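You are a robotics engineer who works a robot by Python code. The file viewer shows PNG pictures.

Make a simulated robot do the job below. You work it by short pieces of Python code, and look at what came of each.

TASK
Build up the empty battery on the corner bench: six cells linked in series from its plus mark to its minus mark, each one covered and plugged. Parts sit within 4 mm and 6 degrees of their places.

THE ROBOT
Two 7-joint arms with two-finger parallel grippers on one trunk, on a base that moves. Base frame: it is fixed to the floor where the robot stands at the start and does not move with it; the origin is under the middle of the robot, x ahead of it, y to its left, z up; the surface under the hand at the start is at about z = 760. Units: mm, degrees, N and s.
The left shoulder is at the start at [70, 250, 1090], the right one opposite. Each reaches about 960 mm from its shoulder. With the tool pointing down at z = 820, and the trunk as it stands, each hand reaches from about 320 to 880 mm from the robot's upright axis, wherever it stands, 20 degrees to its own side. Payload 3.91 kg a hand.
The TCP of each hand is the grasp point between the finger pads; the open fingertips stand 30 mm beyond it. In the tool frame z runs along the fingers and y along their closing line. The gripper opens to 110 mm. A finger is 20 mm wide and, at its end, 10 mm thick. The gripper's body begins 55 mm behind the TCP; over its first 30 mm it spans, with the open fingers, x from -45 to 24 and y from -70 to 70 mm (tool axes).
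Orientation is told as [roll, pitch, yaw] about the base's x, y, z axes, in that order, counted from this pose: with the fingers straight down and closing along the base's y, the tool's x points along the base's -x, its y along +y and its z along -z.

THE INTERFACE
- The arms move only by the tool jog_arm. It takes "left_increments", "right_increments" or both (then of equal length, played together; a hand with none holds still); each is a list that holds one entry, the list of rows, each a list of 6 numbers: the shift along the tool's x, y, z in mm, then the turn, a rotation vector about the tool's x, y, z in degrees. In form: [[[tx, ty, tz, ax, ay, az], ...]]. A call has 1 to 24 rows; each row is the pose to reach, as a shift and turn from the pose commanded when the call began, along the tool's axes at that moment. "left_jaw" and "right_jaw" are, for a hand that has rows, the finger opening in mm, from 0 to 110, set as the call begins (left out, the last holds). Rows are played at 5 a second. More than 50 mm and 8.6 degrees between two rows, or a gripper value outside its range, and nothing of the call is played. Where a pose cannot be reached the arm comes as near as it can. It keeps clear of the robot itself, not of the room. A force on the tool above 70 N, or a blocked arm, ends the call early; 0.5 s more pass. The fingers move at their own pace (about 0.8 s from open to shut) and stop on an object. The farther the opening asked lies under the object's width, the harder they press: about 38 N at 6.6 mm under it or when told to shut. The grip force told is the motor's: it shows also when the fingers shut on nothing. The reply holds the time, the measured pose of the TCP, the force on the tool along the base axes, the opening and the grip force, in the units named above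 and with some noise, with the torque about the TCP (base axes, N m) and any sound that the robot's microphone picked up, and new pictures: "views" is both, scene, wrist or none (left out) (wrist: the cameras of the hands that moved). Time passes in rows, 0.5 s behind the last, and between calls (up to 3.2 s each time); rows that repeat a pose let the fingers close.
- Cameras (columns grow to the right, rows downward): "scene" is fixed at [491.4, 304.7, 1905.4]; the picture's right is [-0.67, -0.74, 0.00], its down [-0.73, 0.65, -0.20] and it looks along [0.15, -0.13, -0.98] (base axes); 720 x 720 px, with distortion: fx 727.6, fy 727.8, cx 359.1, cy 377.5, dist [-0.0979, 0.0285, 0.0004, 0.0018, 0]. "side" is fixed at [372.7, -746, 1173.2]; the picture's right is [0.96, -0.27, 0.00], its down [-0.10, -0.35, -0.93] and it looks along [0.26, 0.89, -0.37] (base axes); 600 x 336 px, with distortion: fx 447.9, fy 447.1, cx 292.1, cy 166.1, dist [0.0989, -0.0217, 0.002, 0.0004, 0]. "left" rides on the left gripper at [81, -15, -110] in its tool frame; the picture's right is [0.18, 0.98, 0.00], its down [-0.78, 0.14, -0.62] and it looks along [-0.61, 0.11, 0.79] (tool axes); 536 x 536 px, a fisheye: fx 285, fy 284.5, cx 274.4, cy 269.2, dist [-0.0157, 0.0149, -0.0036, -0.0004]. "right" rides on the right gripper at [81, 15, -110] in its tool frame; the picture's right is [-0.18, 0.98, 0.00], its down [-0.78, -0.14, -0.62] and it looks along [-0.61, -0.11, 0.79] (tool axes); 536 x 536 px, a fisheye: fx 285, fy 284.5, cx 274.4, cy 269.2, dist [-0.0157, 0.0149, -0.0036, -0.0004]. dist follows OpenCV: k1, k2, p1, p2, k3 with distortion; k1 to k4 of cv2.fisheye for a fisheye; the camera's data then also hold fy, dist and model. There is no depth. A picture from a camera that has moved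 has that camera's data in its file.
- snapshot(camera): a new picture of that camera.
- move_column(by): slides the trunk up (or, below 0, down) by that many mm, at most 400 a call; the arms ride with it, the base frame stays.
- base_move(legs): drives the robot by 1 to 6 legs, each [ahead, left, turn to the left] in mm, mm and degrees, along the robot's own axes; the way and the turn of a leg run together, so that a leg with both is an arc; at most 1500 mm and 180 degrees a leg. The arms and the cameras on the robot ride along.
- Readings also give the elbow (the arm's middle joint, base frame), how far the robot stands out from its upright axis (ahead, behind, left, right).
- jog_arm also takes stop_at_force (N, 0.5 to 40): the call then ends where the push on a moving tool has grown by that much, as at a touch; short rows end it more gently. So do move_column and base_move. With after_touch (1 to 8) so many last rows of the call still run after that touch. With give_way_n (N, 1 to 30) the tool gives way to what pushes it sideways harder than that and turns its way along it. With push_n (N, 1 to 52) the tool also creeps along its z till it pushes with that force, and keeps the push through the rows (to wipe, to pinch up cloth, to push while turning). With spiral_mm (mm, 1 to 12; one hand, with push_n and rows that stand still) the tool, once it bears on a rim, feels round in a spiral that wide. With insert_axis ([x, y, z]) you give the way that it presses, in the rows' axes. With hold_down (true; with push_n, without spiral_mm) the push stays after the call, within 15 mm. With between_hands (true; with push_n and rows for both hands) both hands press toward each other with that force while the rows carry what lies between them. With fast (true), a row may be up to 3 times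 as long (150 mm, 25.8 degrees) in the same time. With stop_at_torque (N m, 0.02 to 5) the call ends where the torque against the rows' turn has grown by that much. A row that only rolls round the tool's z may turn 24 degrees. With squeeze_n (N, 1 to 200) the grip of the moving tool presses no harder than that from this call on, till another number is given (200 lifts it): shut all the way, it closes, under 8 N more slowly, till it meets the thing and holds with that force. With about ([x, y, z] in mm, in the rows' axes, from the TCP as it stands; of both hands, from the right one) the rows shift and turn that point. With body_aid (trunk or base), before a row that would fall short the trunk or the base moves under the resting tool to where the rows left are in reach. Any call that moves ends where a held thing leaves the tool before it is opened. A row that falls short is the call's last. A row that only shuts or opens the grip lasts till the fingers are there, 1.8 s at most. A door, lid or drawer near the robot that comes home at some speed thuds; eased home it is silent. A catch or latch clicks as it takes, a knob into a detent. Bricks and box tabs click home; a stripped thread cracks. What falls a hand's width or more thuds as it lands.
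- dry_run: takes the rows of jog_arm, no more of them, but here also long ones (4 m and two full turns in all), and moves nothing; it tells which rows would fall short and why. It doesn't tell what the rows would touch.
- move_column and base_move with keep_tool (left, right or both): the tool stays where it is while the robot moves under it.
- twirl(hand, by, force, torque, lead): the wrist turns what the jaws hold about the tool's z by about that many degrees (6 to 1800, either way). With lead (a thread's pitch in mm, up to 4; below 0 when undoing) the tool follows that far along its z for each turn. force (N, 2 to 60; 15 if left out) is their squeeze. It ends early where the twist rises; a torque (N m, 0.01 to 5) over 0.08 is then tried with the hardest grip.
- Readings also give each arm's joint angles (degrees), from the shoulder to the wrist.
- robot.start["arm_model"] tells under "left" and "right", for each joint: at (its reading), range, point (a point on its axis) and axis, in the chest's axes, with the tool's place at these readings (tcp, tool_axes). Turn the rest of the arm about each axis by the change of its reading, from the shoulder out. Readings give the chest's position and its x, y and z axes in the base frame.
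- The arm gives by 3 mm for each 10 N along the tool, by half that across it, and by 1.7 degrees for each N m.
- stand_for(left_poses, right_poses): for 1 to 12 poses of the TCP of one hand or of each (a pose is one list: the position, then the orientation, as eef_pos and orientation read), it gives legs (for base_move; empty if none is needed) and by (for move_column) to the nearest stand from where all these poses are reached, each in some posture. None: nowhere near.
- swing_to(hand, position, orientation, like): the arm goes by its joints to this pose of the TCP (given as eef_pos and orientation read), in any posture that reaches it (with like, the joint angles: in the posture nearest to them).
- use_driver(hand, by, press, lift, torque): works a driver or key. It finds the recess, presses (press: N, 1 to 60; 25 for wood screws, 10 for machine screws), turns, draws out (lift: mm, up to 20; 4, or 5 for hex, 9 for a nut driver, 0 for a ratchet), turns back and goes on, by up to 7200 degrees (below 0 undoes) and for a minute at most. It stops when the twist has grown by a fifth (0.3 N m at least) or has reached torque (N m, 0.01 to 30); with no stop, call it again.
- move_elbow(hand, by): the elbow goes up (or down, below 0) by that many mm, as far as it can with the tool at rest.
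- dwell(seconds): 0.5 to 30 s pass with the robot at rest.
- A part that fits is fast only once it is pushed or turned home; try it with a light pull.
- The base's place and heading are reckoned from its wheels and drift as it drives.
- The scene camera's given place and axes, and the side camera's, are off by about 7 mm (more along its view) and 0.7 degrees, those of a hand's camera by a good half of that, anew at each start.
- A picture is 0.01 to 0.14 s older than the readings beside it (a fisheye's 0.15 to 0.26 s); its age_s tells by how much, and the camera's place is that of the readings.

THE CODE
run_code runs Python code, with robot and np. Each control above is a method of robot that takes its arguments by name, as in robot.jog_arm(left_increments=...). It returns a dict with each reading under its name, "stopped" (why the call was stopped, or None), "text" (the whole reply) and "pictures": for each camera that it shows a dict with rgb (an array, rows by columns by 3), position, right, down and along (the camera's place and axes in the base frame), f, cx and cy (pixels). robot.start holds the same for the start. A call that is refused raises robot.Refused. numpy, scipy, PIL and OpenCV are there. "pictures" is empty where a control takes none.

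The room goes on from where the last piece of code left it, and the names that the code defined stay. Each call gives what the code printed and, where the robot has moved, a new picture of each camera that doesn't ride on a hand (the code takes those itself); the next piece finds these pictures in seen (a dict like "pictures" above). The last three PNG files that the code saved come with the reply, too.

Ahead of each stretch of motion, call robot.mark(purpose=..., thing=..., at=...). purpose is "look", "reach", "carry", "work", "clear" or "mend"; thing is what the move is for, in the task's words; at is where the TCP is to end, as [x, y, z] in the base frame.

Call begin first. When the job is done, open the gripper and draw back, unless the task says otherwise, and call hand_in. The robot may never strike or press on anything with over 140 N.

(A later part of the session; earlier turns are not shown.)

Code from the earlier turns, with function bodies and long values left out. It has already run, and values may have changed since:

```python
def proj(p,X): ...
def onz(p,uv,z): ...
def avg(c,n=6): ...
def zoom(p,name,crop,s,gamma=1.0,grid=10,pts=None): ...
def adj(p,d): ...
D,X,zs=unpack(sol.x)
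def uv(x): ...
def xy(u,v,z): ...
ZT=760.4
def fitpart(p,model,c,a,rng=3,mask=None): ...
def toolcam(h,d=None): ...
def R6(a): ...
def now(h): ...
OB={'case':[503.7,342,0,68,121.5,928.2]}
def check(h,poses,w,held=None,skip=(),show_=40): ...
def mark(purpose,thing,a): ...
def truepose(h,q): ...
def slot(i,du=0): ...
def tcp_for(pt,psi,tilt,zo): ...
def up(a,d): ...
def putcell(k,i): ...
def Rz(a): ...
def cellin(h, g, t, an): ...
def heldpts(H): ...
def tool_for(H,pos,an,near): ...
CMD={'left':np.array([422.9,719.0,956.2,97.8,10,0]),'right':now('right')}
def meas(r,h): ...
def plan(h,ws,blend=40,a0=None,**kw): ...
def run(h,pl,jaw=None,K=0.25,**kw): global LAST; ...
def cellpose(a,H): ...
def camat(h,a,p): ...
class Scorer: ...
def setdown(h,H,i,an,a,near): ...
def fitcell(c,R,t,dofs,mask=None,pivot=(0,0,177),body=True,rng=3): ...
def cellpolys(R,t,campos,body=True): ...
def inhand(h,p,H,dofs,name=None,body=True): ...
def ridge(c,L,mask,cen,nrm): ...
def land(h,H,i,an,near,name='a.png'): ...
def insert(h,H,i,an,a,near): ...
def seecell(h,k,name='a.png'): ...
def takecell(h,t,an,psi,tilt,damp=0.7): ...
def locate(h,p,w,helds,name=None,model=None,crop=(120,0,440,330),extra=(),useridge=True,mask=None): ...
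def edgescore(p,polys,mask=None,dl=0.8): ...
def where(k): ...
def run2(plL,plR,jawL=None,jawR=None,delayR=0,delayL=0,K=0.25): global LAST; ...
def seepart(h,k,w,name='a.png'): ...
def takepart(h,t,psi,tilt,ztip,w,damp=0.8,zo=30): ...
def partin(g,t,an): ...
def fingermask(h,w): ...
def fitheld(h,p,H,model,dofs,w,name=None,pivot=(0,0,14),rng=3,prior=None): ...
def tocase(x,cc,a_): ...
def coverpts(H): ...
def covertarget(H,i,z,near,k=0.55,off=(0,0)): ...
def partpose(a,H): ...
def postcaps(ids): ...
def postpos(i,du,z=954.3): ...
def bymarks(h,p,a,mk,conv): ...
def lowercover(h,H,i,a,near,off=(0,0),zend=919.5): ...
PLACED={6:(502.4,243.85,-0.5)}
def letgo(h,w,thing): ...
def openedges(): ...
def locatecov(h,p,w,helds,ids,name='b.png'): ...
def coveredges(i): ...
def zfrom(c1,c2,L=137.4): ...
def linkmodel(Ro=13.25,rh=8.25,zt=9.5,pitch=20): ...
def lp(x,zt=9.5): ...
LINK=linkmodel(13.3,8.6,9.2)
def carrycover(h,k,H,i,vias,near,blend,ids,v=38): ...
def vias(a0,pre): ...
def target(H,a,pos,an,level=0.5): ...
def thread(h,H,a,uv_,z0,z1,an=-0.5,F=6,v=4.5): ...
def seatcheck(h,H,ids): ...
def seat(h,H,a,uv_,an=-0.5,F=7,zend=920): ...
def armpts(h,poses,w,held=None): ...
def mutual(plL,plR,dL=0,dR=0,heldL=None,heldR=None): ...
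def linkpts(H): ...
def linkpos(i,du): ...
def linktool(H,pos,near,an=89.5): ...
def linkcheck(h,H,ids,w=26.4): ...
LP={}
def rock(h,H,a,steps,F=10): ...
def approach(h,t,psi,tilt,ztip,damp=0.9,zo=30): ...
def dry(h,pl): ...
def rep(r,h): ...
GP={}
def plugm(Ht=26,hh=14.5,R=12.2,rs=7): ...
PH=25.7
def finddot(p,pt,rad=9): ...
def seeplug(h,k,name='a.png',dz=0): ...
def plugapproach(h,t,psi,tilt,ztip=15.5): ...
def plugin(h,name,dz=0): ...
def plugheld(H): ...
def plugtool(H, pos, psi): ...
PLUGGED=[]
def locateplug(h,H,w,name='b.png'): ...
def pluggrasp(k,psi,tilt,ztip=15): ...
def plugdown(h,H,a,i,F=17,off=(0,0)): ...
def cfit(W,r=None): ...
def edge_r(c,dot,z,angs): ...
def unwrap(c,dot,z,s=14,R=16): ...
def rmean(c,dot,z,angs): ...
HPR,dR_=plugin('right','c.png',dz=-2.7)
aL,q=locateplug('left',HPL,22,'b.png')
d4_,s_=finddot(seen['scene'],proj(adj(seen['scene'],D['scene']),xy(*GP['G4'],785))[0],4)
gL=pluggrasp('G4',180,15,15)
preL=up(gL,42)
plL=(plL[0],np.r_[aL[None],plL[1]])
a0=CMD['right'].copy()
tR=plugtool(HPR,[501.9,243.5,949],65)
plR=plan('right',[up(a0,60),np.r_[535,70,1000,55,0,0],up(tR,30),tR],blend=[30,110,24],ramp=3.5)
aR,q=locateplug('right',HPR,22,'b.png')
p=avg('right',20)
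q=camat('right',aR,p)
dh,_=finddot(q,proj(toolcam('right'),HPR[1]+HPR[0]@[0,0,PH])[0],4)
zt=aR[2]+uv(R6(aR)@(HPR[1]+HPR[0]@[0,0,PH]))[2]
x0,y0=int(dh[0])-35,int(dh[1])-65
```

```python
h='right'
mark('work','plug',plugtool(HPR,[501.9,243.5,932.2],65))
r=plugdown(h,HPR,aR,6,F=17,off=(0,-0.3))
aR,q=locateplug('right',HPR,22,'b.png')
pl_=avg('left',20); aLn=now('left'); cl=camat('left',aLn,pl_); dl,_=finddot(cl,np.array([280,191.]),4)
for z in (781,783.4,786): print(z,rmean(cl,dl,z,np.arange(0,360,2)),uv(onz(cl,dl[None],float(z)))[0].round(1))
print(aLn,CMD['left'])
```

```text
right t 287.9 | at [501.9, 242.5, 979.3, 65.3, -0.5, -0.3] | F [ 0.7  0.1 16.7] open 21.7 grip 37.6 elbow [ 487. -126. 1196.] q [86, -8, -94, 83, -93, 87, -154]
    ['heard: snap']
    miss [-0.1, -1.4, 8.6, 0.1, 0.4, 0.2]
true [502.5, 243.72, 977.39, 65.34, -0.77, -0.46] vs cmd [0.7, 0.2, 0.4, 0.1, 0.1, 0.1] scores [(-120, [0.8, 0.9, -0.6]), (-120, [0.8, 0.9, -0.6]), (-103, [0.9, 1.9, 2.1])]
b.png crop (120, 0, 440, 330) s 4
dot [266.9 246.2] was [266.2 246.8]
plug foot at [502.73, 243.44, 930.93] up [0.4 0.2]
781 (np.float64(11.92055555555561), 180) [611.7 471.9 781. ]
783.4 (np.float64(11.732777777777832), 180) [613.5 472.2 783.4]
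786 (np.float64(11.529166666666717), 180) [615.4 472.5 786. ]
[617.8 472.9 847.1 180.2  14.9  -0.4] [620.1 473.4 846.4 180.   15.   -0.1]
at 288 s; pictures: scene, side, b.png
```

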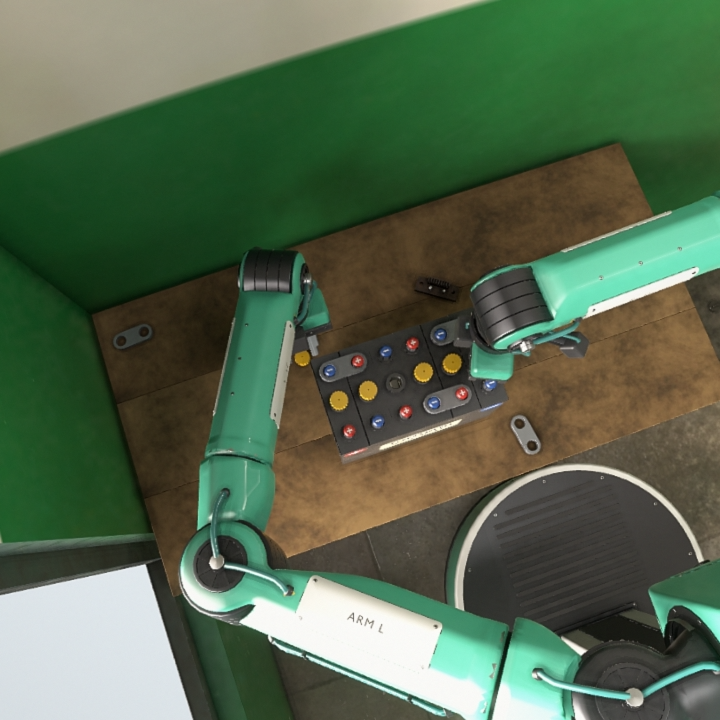

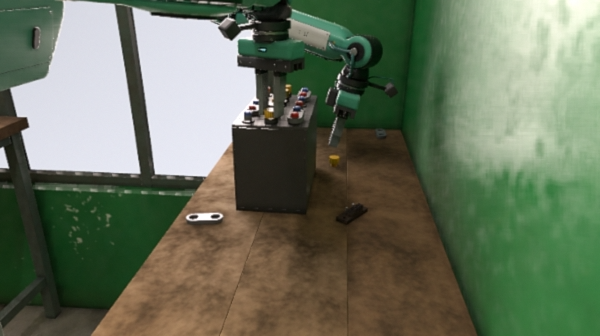

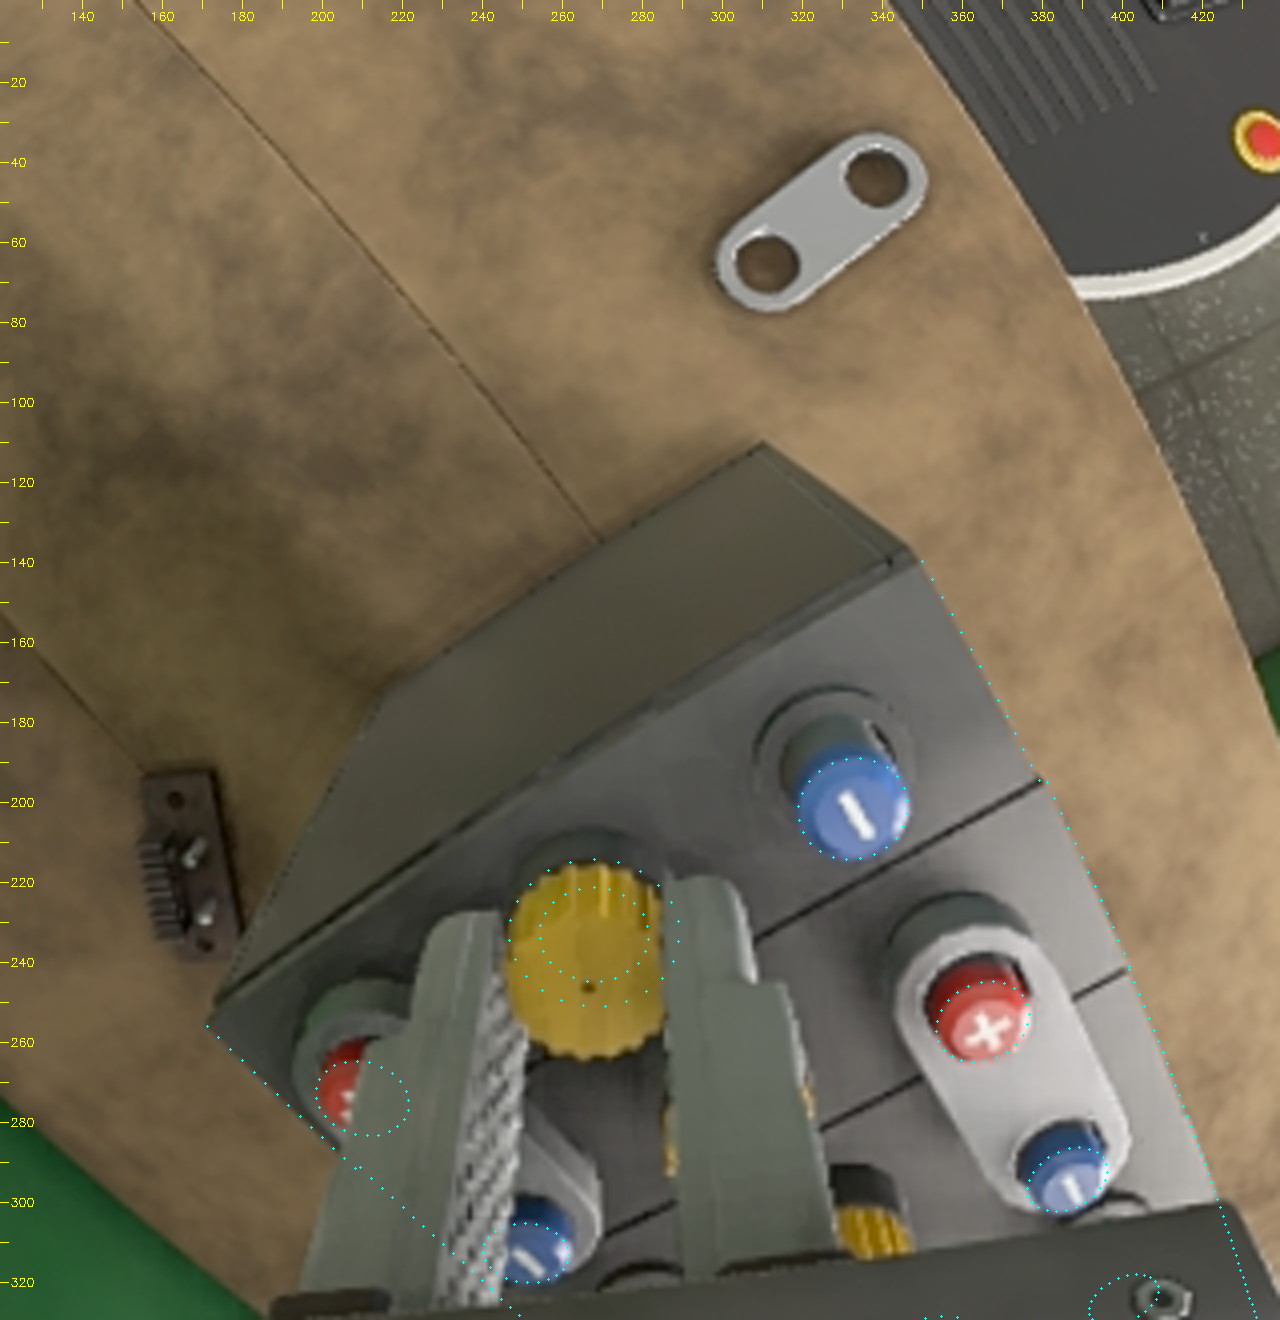

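```python
PLUGGED.append(6); OB['pl6']=np.array([502.2,243.5,0,12,12,958.5])
tG=np.array([613.7,472.2]); g,plL=plugapproach('left',tG,180,15,14.0); print(g,plL[1][-1])
check('left',plL[1],32,show_=30)
CMD['right']=aR.copy(); plR=(up(aR,-5.0),np.array([up(aR,-2.5),aR])); CMD['right']=up(aR,-5.0)
mark('reach','plug',g)
r=run2(plL,plR,32,None,K=0)
pl_=avg('left',20); aLn=now('left'); cl=camat('left',aLn,pl_); dl,_=finddot(cl,proj(cl,xy(*tG,783.5))[0],8); print(dl)
for z in (781,783.4,786): print(z,rmean(cl,dl,z,np.r_[np.arange(-50,51,2),np.arange(130,231,2)]),uv(onz(cl,dl[None],float(z)))[0].round(1))
zoom(pl_,'c.png',(225,185,325,275),9,0.7)
```

```text
[619.9 472.2 803.4 180.   15.    0. ] [622.  472.8 802.7 179.8  15.    0. ]
left 7 rows; ik err 0.0 q end [ 63.  51. -83.  73. -97.  86.  22.] j4 73..77 j6 max 90 j7 22..24 elbow [ 341.  593. 1103.]
  near: {'fing/table': 11, 'body/case': 19}
left t 289.6 | at [619.0, 474.3, 803.5, 179.7, 15.0, -0.0] | F [ 0.4 -0.4  0.2] open 32.2 grip 0.0 elbow [ 335.  597. 1107.] q [63, 52, -82, 75, -97, 86, 23]
    miss [-2.3, 1.0, 0.9, -0.1, -0.1, -0.0]
right t 289.6 | at [502.2, 242.4, 980.2, 65.3, -0.6, -0.3] | F [0.4 1.3 4.1] open 21.7 grip 37.8 elbow [ 487. -126. 1196.] q [86, -8, -94, 83, -93, 87, -154]
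    miss [-0.7, -1.6, 2.1, -0.0, 0.2, 0.1]
[277.9 240.1]
781 (np.float64(11.890686274509857), 102) [610.5 472.5 781. ]
783.4 (np.float64(11.62843137254907), 102) [613.1 472.9 783.4]
786 (np.float64(11.348039215686322), 102) [615.8 473.3 786. ]
at 290 s; pictures: scene, side, c.png
```

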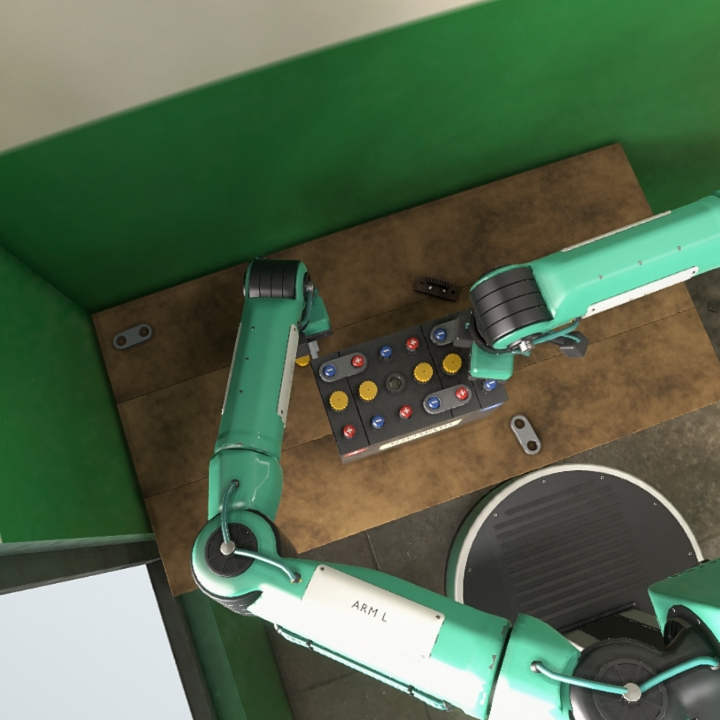

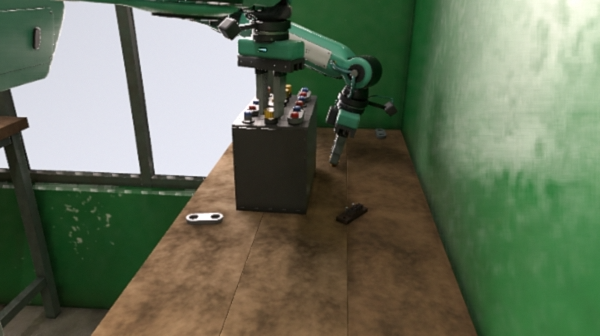

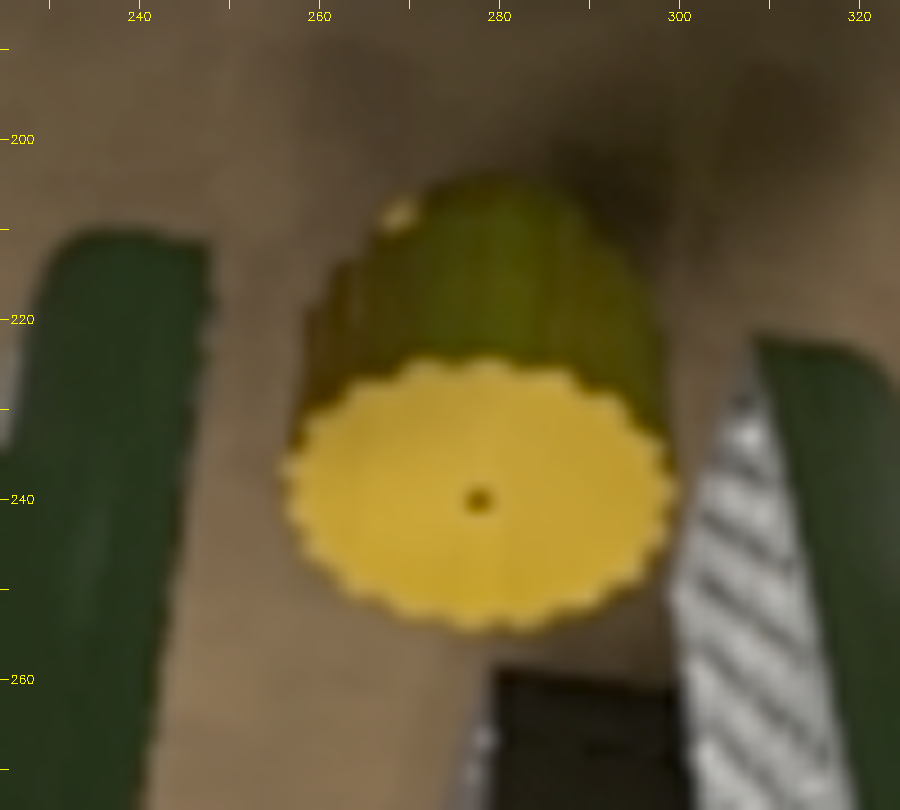

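```python
ZtopTool=aLn[2]-782.8
park=np.r_[480,-110,1020,35,0,0]
plR=plan('right',[up(aR,42),park],blend=[24],a0=aR); plR=(plR[0],np.r_[aR[None],aR[None],plR[1]]); CMD['right']=aR.copy()
check('right',plR[1],32,skip=('Ap','pl6'),show_=30); dry('right',plR)
mark('clear','plug',park)
r=run2((CMD['left'].copy(),CMD['left'][None].copy()),plR,0,32,K=0)
dzL=now('left')[2]-ZtopTool-(ZT+PH); print(dzL)
HPL,dL_=plugin('left','c.png',dz=dzL)
```

```text
right 15 rows; ik err 0.0 q end [  89.   45.  -92.  124.  -92.   88. -136.] j4 82..124 j6 max 89 j7 -155..-135 elbow [ 393. -470. 1221.]
  near: {'fing/lk56': 3, 'fing/pl5': 10, 'fing/Cp': 13, 'fing/lk45': 13, 'fing/case': 15}
dry: every row is in reach
left t 294.1 | at [619.7, 474.2, 803.7, 179.8, 14.9, -0.1] | F [-0.8  1.1  0.9] open 21.6 grip 37.8 elbow [ 333.  596. 1104.] q [63, 52, -82, 75, -97, 86, 23]
    miss [-1.7, 0.5, 0.8, -0.1, -0.1, -0.1]
right t 294.1 | at [478.7, -110.9, 1020.4, 34.6, -0.1, 0.0] | F [-0.4  0.2  0.3] open 31.5 grip 0.0 elbow [ 390. -476. 1221.] q [90, 45, -92, 125, -91, 89, -135]
    miss [-1.9, -2.0, 0.1, -0.3, -0.1, 0.0]
-3.1265530966946926
left plug origin in tool [4.53, -0.0, 46.86] dot [274.9 241. ] 31.9
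c.png crop (234, 193, 314, 273) s 10
at 294 s; pictures: scene, side, c.png
```

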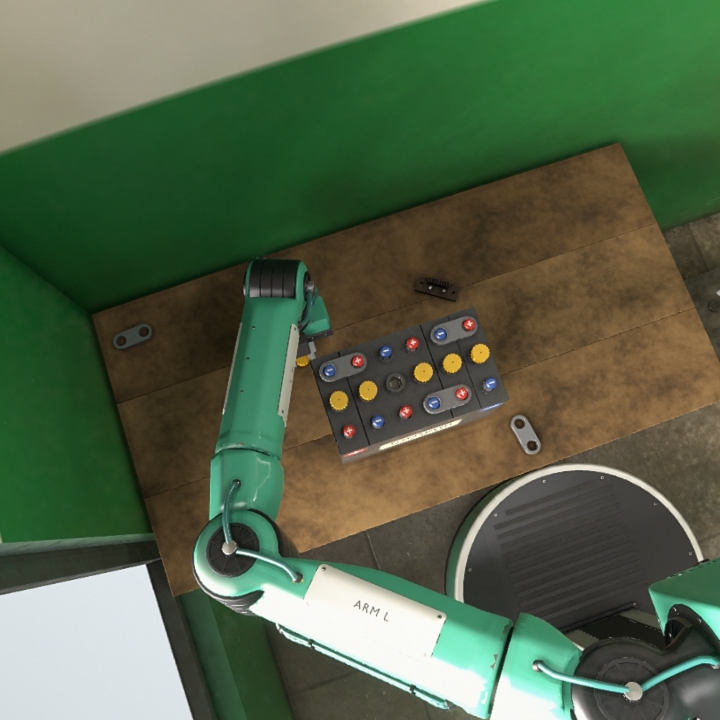

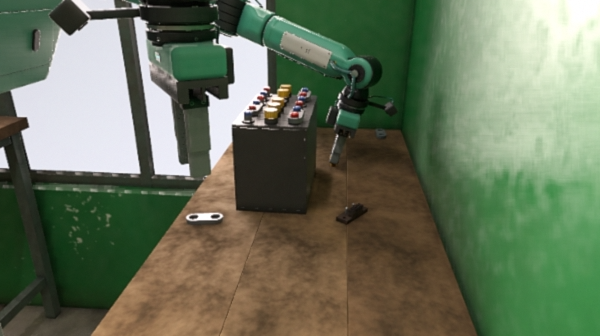

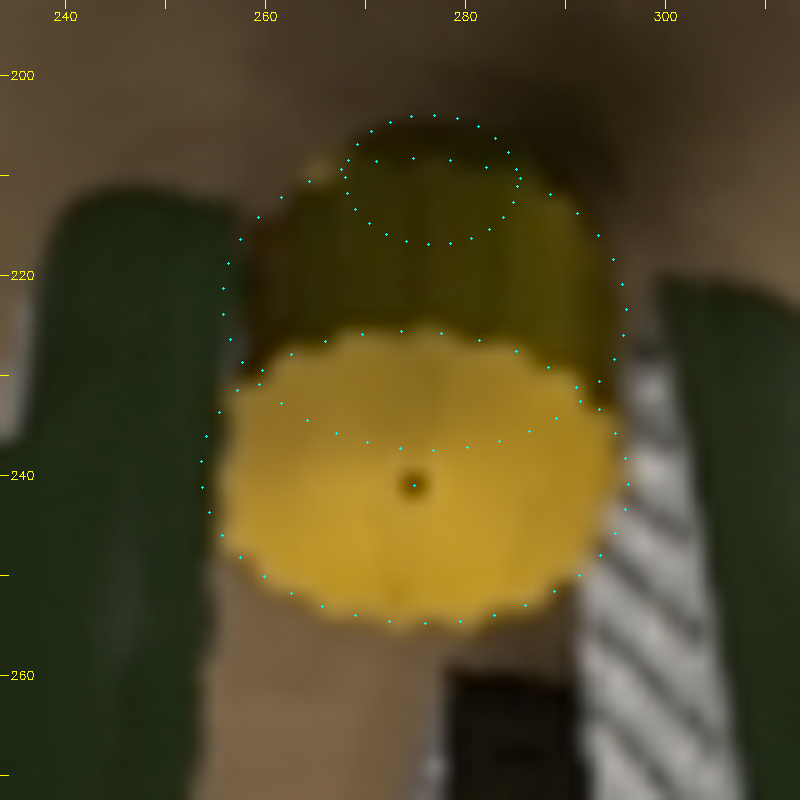

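```python
h='left'; a0=CMD[h].copy()
tL=plugtool(HPL,[502.2,363.0,949.5],92); print(tL)
plL=plan(h,[np.r_[a0[0]+2,a0[1]+1,930,180,15,0],np.r_[a0[0]-2,a0[1]-2,1032,158,15,0],up(tL,36),tL],blend=[40,65,26],ramp=3.5)
check(h,plL[1],22,held=plugheld(HPL)[0],skip=('Ep',),show_=30); dry(h,plL); print(plL[1].round(0))
```

```text
[502.6 355.3 995.9  92.   14.9  -0.1]
left 19 rows; ik err 0.0 q end [  78.   59.  -83.  122. -103.  104.  -26.] j4 74..122 j6 max 109 j7 -26..25 elbow [ 320.  628. 1177.]
  near: {'held/table': 2, 'held/pl4': 15, 'held/pl2': 16, 'fing/table': 17, 'held/case': 17, 'fing/pl4': 18, 'held/Bp': 20, 'fing/pl2': 21, 'body/case': 21, 'held/Fp': 22, 'fing/Bp': 23, 'fing/lk45': 26, 'fing/Fp': 27}
dry: every row is in reach
[[ 622.  473.  809.  180.   15.    0.]
 [ 622.  473.  828.  180.   15.    0.]
 [ 623.  473.  859.  180.   15.    0.]
 [ 623.  473.  901.  180.   15.    0.]
 [ 623.  473.  945.  176.   15.    0.]
 [ 622.  472.  984.  168.   15.   -0.]
 [ 616.  467. 1008.  161.   15.   -0.]
 [ 607.  458. 1021.  153.   15.   -0.]
 [ 596.  447. 1028.  145.   15.   -0.]
 [ 583.  434. 1031.  137.   15.   -0.]
 [ 569.  421. 1032.  130.   15.   -0.]
 [ 555.  407. 1032.  122.   15.   -0.]
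 [ 542.  394. 1032.  114.   15.   -0.]
 [ 528.  380. 1032.  106.   15.   -0.]
 [ 515.  367. 1031.   99.   15.   -0.]
 [ 505.  357. 1020.   93.   15.   -0.]
 [ 503.  355. 1002.   92.   15.   -0.]
 [ 503.  355.  996.   92.   15.   -0.]
 [ 503.  355.  996.   92.   15.   -0.]]
at 294 s; pictures: scene, side
```

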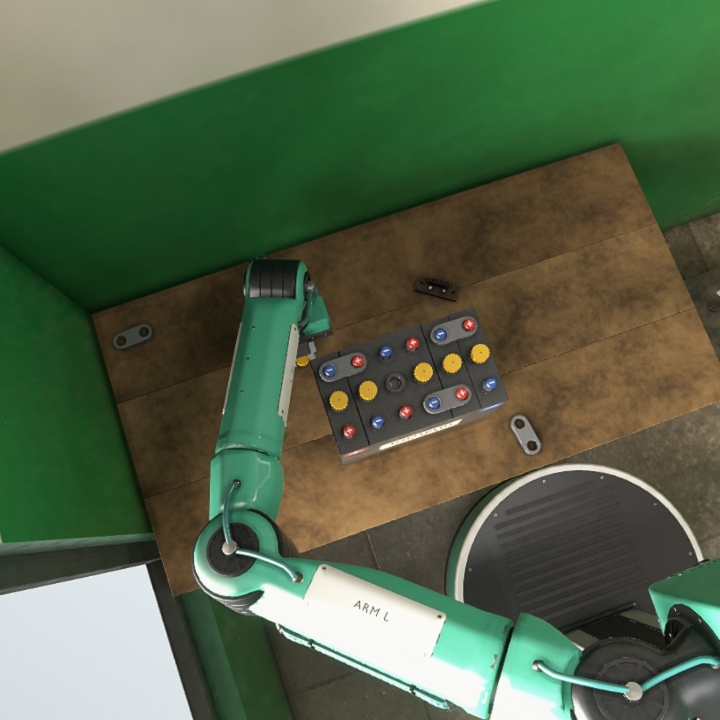

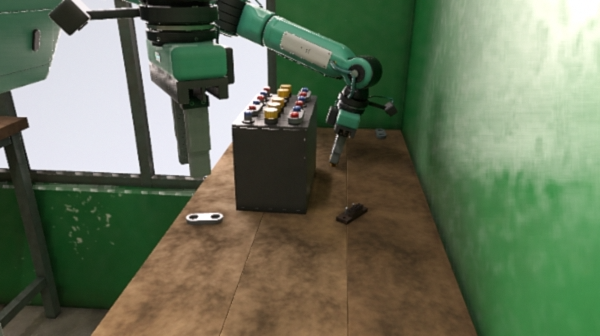

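```python
mark('carry','plug',tL)
r=run(h,plL)
aL,q=locateplug('left',HPL,22,'b.png')
p=avg('left',20); q=camat('left',aL,p); dh,_=finddot(q,proj(toolcam('left'),HPL[1]+HPL[0]@[0,0,PH])[0],4)
zt=aL[2]+uv(R6(aL)@(HPL[1]+HPL[0]@[0,0,PH]))[2]
for z in (zt-2,zt,zt+2): print(round(z,1),rmean(q,dh,z,np.arange(220,321,2)),uv(onz(q,dh[None],float(z)))[0].round(1))
x0,y0=int(dh[0])-35,int(dh[1])-70; zoom(p,'c.png',(x0,y0,x0+70,y0+90),10,0.6)
```

```text
left t 298.2 | at [500.6, 356.4, 996.4, 92.3, 14.7, 0.1] | F [ 0.2 -0.1  0.7] open 21.5 grip 38.3 elbow [ 317.  630. 1187.] q [81, 60, -86, 123, -102, 103, -24]
    miss [-2.3, 1.1, 0.3, 0.3, -0.3, 0.2]
true [501.96, 356.36, 994.37, 92.03, 14.83, 0.06] vs cmd [-0.0, 0.8, -1.6, -0.0, -0.0, 0.1] scores [(-399, [0.8, 0.4, -1.8]), (-399, [0.8, 0.4, -1.8]), (-334, [0.0, 2.3, 1.8])]
b.png crop (120, 0, 440, 330) s 4
dot [275. 241.] was [274.9 241. ]
plug foot at [501.74, 363.98, 947.92] up [-0.2  0.1]
971.6 (np.float64(11.97551020408169), 49) [501.3 366.1 971.6]
973.6 (np.float64(11.751020408163317), 49) [501.6 364.  973.6]
975.6 (np.float64(11.537755102040865), 49) [502.  361.9 975.6]
at 298 s; pictures: scene, side, b.png, c.png
```

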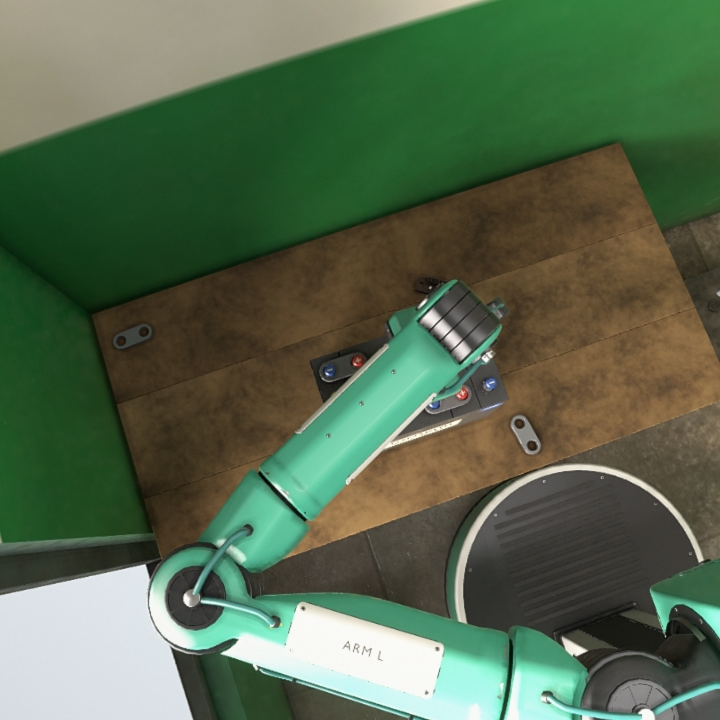

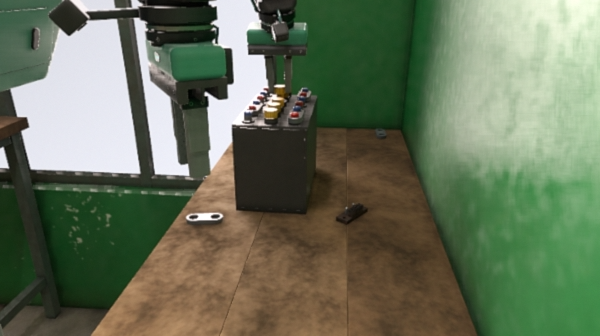

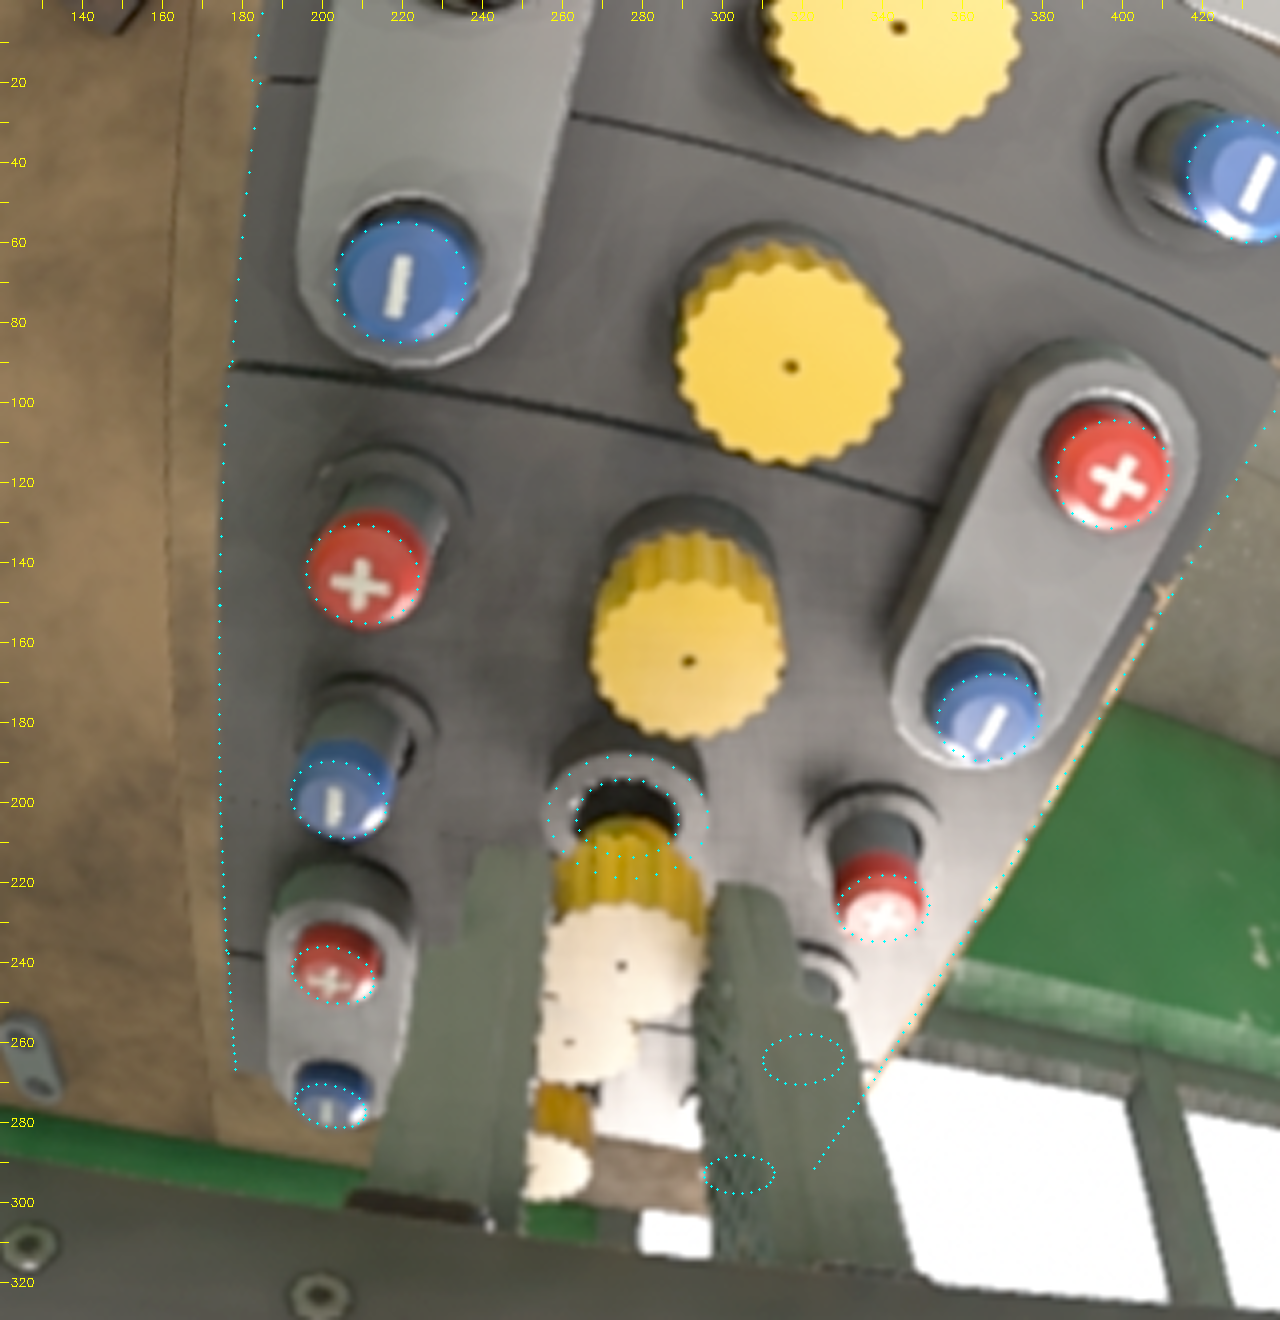

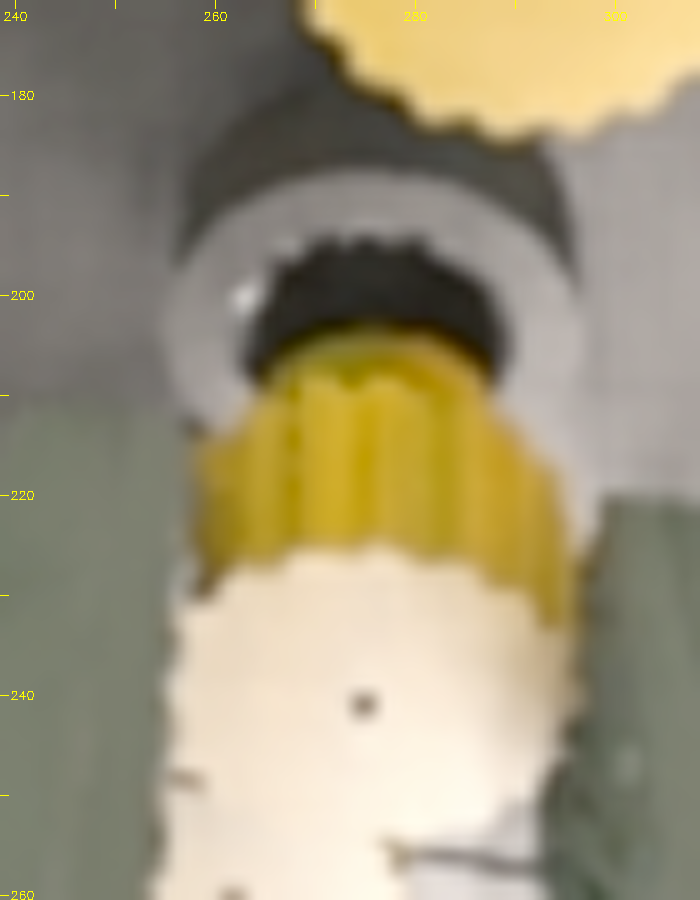

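```python
mark('work','plug',plugtool(HPL,[502.2,363.2,932.1],92))
r=plugdown(h,HPL,aL,3,F=17,off=(-0.2,0.2))
aL,q=locateplug('left',HPL,22,'b.png')
```

```text
left t 300.5 | at [502.1, 355.0, 979.8, 92.5, 15.0, 0.2] | F [1.2 1.4 1.8] open 21.5 grip 38.5 elbow [ 319.  627. 1179.] q [79, 59, -87, 123, -104, 102, -24]
    ['heard: snap', "stopped in row 7 (left hand): the force on the tool changed by as much as was asked; the commanded pose now lies on the row's line, as far along as the tool got"]
    miss [-0.3, -0.7, 9.2, 0.5, 0.2, 0.1]
true [503.56, 355.54, 977.29, 92.25, 15.1, -0.17] vs cmd [1.3, -0.2, -0.3, 0.2, 0.3, -0.2] scores [(-338, [1.5, 0.1, -1.3]), (-338, [1.5, 0.1, -1.3]), (-338, [1.5, 0.1, -1.3])]
b.png crop (120, 0, 440, 330) s 4
dot [274.9 241.1] was [274.9 241. ]
plug foot at [503.12, 363.37, 930.87] up [ 0.1 -0.2]
at 301 s; pictures: scene, side, b.png
```

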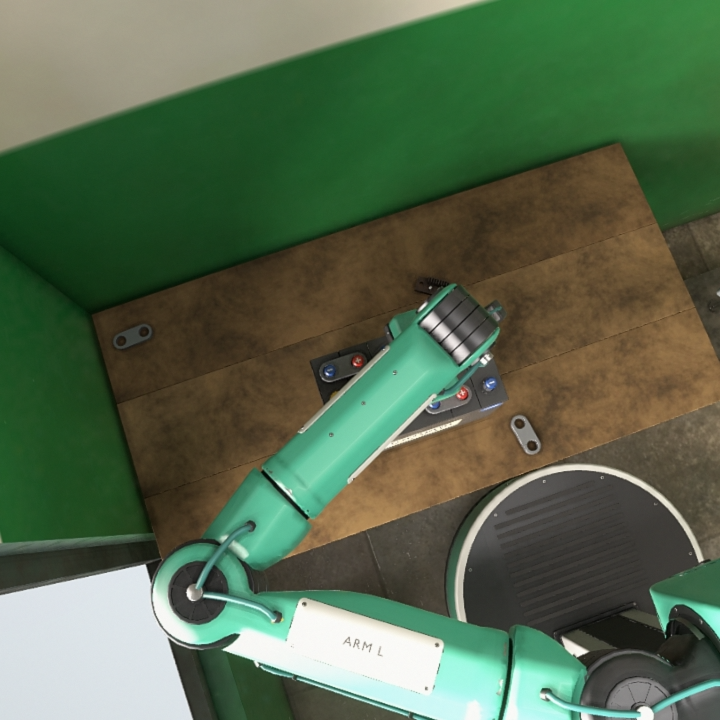

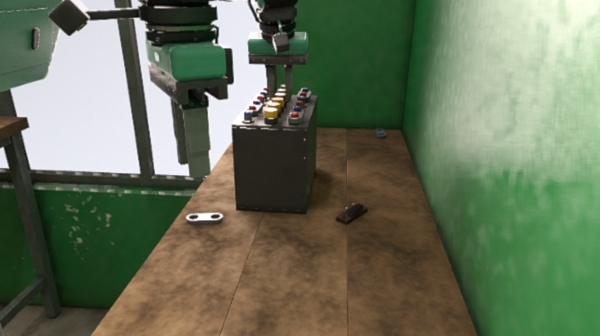

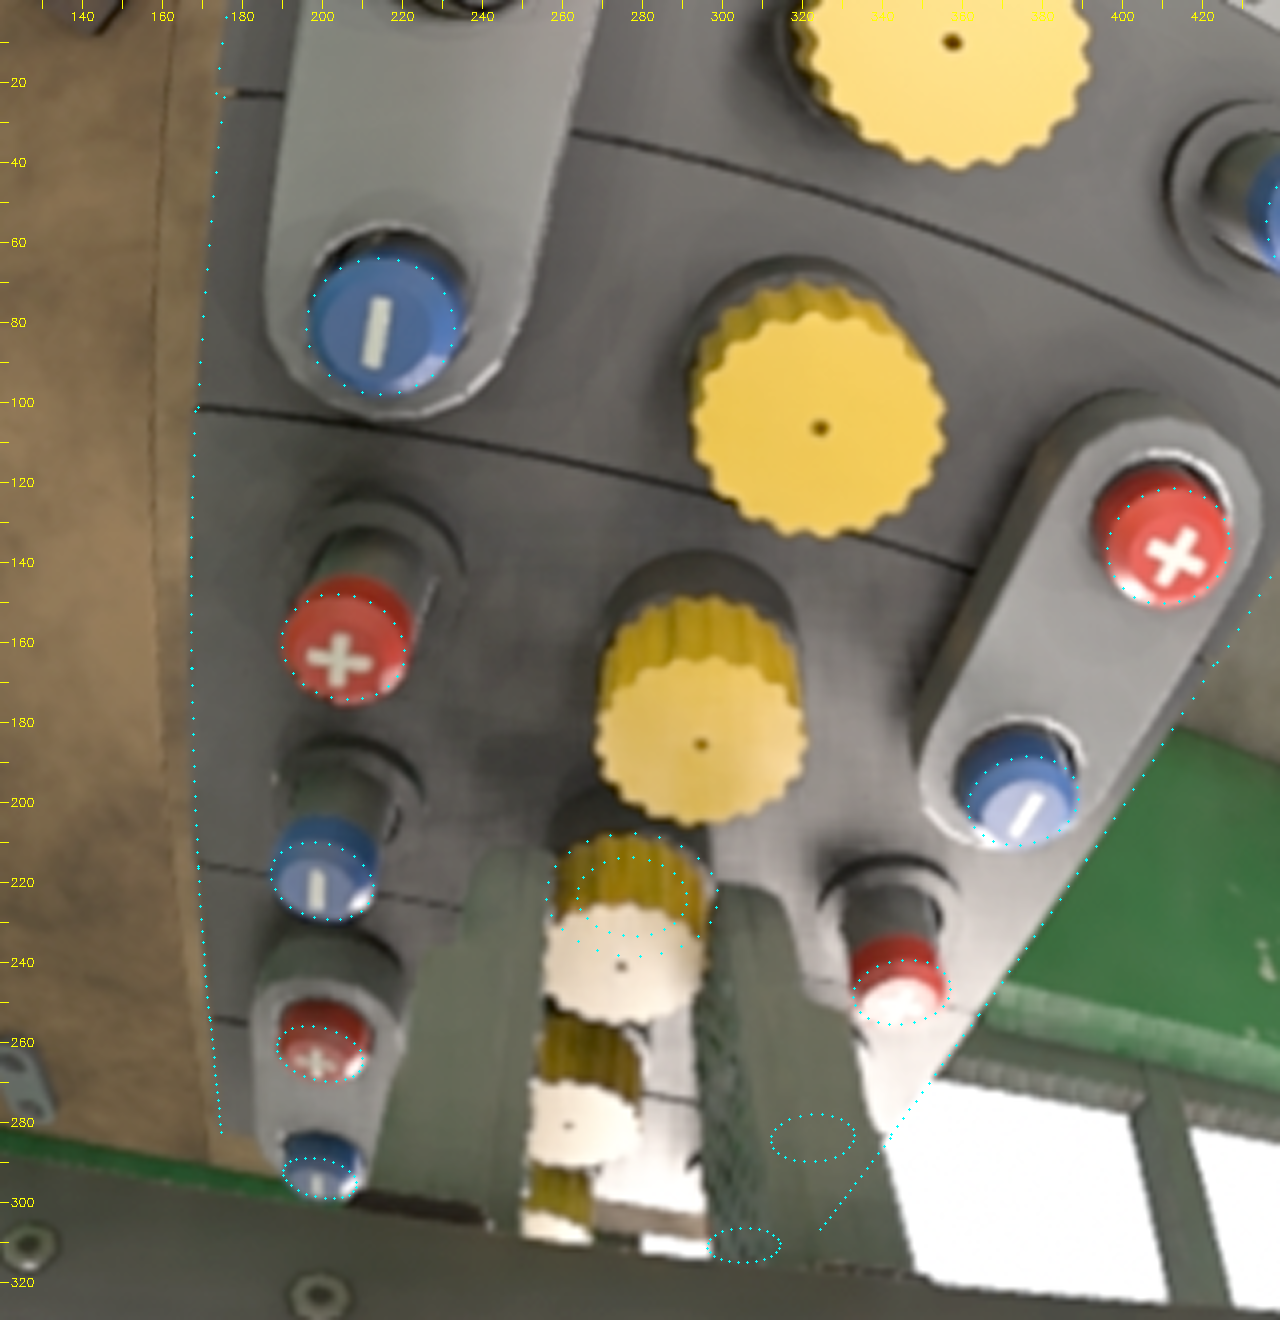

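```python
PLUGGED.append(3); OB['pl3']=np.array([502.5,363.3,0,12,12,958.5]); CMD['left']=aL.copy()
cs=adj(seen['scene'],D['scene']); m2,a2=fitpart(cs,LINK,xy(383.5,174,ZT),189.3-23.3,4,None); print(uv(m2),a2+23.3); LP['L1']=(uv(m2)[:2],a2+23.3)
print(linkpos(2,-43),linkpos(3,43))
for tilt in (10,5):
    gL=tcp_for([*LP['L1'][0],ZT+5.3],9.3,tilt,30); preL=up(gL,45)
    plL=plan('left',[up(aL,40),np.r_[420,215,1020,40,tilt,0],np.r_[gL[0]-2,gL[1]-2,930,9.3,tilt,0],preL],blend=[22,70,40],a0=aL)
    plL=(plL[0],np.r_[aL[None],plL[1]])
    check('left',plL[1],35,skip=('Ep','pl3'),show_=30); dry('left',plL)
    mutual(plL,(CMD['right'],CMD['right'][None]))
print(plL[1].round(0))
```

```text
[384.4 177.4 760.4] 189.28659761290305
[460.1 383.6] [545.8 343.3]
left 18 rows; ik err 0.0 q end [  66.   40. -105.  134. -134.   86.  -70.] j4 121..141 j6 max 104 j7 -70..-25 elbow [ 391.  534. 1089.]
  near: {'fing/case': 13, 'fing/pl4': 14, 'fing/lk45': 16, 'fing/lk12': 17, 'fing/Bp': 18, 'fing/pl2': 18, 'fing/Fp': 22, 'fing/pl5': 28, 'body/case': 28, 'fing/Ap': 29}
dry: every row is in reach
between arms [259, 259, 259, 255, 236, 213, 196, 187, 185, 191, 201, 194, 194, 192, 192, 194, 200, 202, 202]
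left 18 rows; ik err 0.0 q end [  65.   41. -102.  132. -128.   84.  -74.] j4 121..139 j6 max 104 j7 -74..-25 elbow [ 386.  540. 1088.]
  near: {'fing/case': 13, 'fing/pl4': 14, 'fing/lk45': 16, 'fing/lk12': 17, 'fing/Bp': 18, 'fing/pl2': 18, 'body/case': 21, 'fing/Fp': 22, 'fing/pl5': 28, 'fing/Ap': 29}
dry: every row is in reach
between arms [259, 259, 259, 255, 238, 217, 201, 192, 190, 193, 202, 196, 193, 192, 189, 191, 196, 198, 199]
[[ 504.  356.  977.   92.   15.   -0.]
 [ 504.  356.  986.   92.   15.   -0.]
 [ 501.  352. 1010.   91.   15.   -0.]
 [ 490.  333. 1018.   84.   13.   -0.]
 [ 478.  313. 1018.   77.   12.   -0.]
 [ 467.  294. 1018.   69.   11.   -0.]
 [ 455.  274. 1019.   62.    9.   -0.]
 [ 443.  255. 1018.   54.    8.   -0.]
 [ 432.  237. 1014.   47.    7.   -0.]
 [ 421.  220. 1006.   40.    6.   -0.]
 [ 410.  206.  993.   32.    5.   -0.]
 [ 400.  195.  975.   25.    5.    0.]
 [ 390.  185.  951.   17.    5.    0.]
 [ 382.  177.  914.   10.    5.    0.]
 [ 381.  176.  874.    9.    5.    0.]
 [ 382.  177.  849.    9.    5.    0.]
 [ 382.  177.  841.    9.    5.    0.]
 [ 382.  177.  841.    9.    5.    0.]]
at 301 s; pictures: scene, side
```

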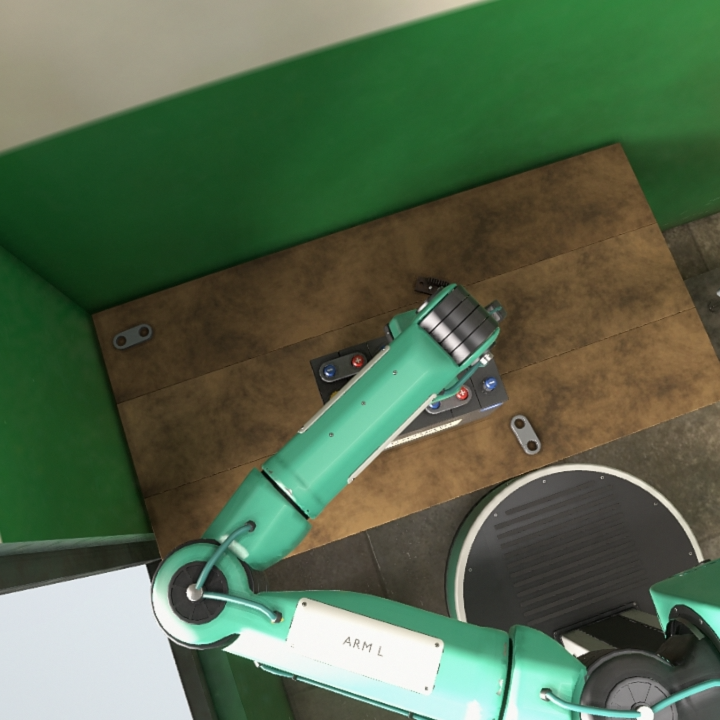

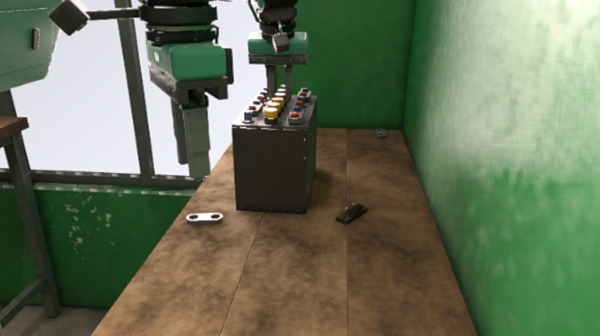

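```python
LP['L1']=(np.array([384.0,175.5]),189.3)
tilt=6
gL=tcp_for([*LP['L1'][0],ZT+5.3],9.3,tilt,30); preL=up(gL,45)
plL=plan('left',[up(aL,40),np.r_[420,215,1020,40,tilt,0],np.r_[gL[0]-2,gL[1]-2,930,9.3,tilt,0],preL],blend=[22,70,40],a0=aL)
plL=(plL[0],np.r_[aL[None],aL[None],plL[1]])
check('left',np.r_[plL[1],[up(gL,20),gL]],37,skip=('Ep','pl3'),show_=45); dry('left',(aL,np.r_[plL[1],[up(gL,20),gL]]))
H=partin(gL,LP['L1'][0],189.3); tg=target(H,np.r_[gL[:3],90,tilt,0],[*linkpos(2,-43),962],89.5); print(tg)
pl2=plan('left',[np.r_[gL[0]-2,gL[1]-2,930,9.3,tilt,0],np.r_[415,215,1022,35,tilt,0],up(tg,22),tg],blend=[40,70,18],a0=gL,ramp=3.5)
check('left',np.r_[plL[1],[up(gL,20),gL],pl2[1]],27,show_=30,skip=('pl3','Ep'))
check('left',np.array([tg,up(tg,-26)]),34,show_=30,skip=('Ep','Fp'))
```

```text
left 21 rows; ik err 0.0 q end [  62.   39. -105.  128. -134.   81.  -74.] j4 121..139 j6 max 104 j7 -74..-25 elbow [ 381.  532. 1067.]
  near: {'fing/table': 4, 'fing/case': 13, 'fing/pl4': 14, 'fing/lk45': 15, 'fing/lk12': 16, 'fing/Bp': 18, 'fing/pl2': 19, 'fing/Fp': 22, 'body/case': 23, 'fing/pl5': 28, 'fing/Ap': 29, 'fing/pl6': 32, 'fing/Cp': 32, 'wrist/case': 42, 'body/Ap': 44}
dry: every row is in reach
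[460.  380.4 997.1  89.5   6.    0. ]
left 39 rows; ik err 0.0 q end [ 78.  71. -83. 129. -99.  94. -32.] j4 121..139 j6 max 104 j7 -74..-25 elbow [ 250.  665. 1194.]
  near: {'fing/table': 4, 'fing/pl2': 12, 'fing/case': 13, 'fing/pl4': 14, 'fing/Fp': 14, 'fing/lk45': 17, 'fing/lk12': 18, 'fing/Bp': 18, 'body/case': 23, 'fing/pl5': 28, 'fing/Ap': 28}
left 2 rows; ik err 0.0 q end [  76.   70.  -85.  128. -102.   91.  -32.] j4 128..129 j6 max 94 j7 -32..-32 elbow [ 250.  665. 1187.]
  near: {'fing/pl2': 3, 'fing/pl3': 4, 'fing/case': 8}
at 301 s; pictures: scene, side
```

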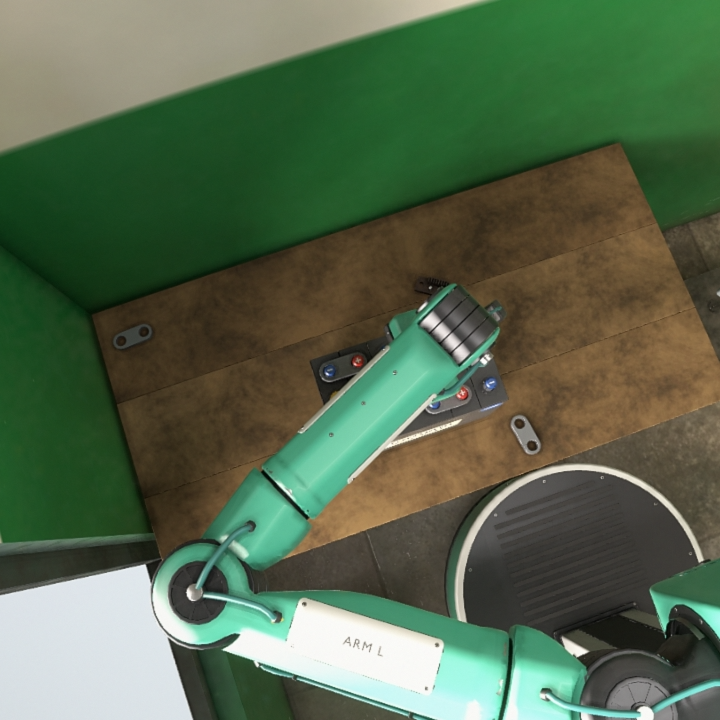

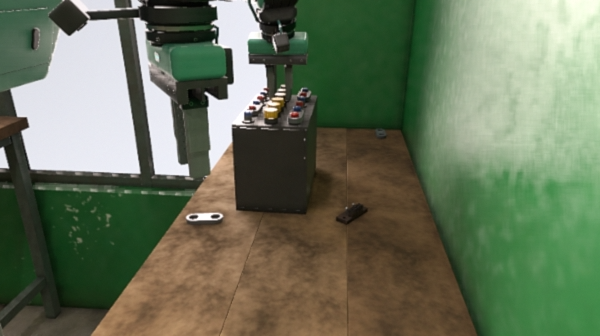

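```python
mark('reach','link',gL)
r=run('left',plL,37)
t,an=seepart('left','L1',37)
```

```text
left t 304.8 | at [378.0, 174.8, 842.7, 9.3, 6.6, 0.2] | F [0.1 0.1 0.4] open 36.5 grip 0.0 elbow [ 390.  538. 1085.] q [65, 40, -103, 134, -130, 85, -72]
    miss [-3.2, -1.0, 1.9, -0.0, 0.5, 0.2]
L1 at [383.75, 175.04, 760.4] ang 188.76 free [384.79, 175.55, 757.99] map [384.8 174.1] now-cmd [-2.1, 0.0, 1.7, -0.0, 0.4, 0.1]
a.png crop (236, 137, 316, 248) s 10
at 305 s; pictures: scene, side, a.png
```

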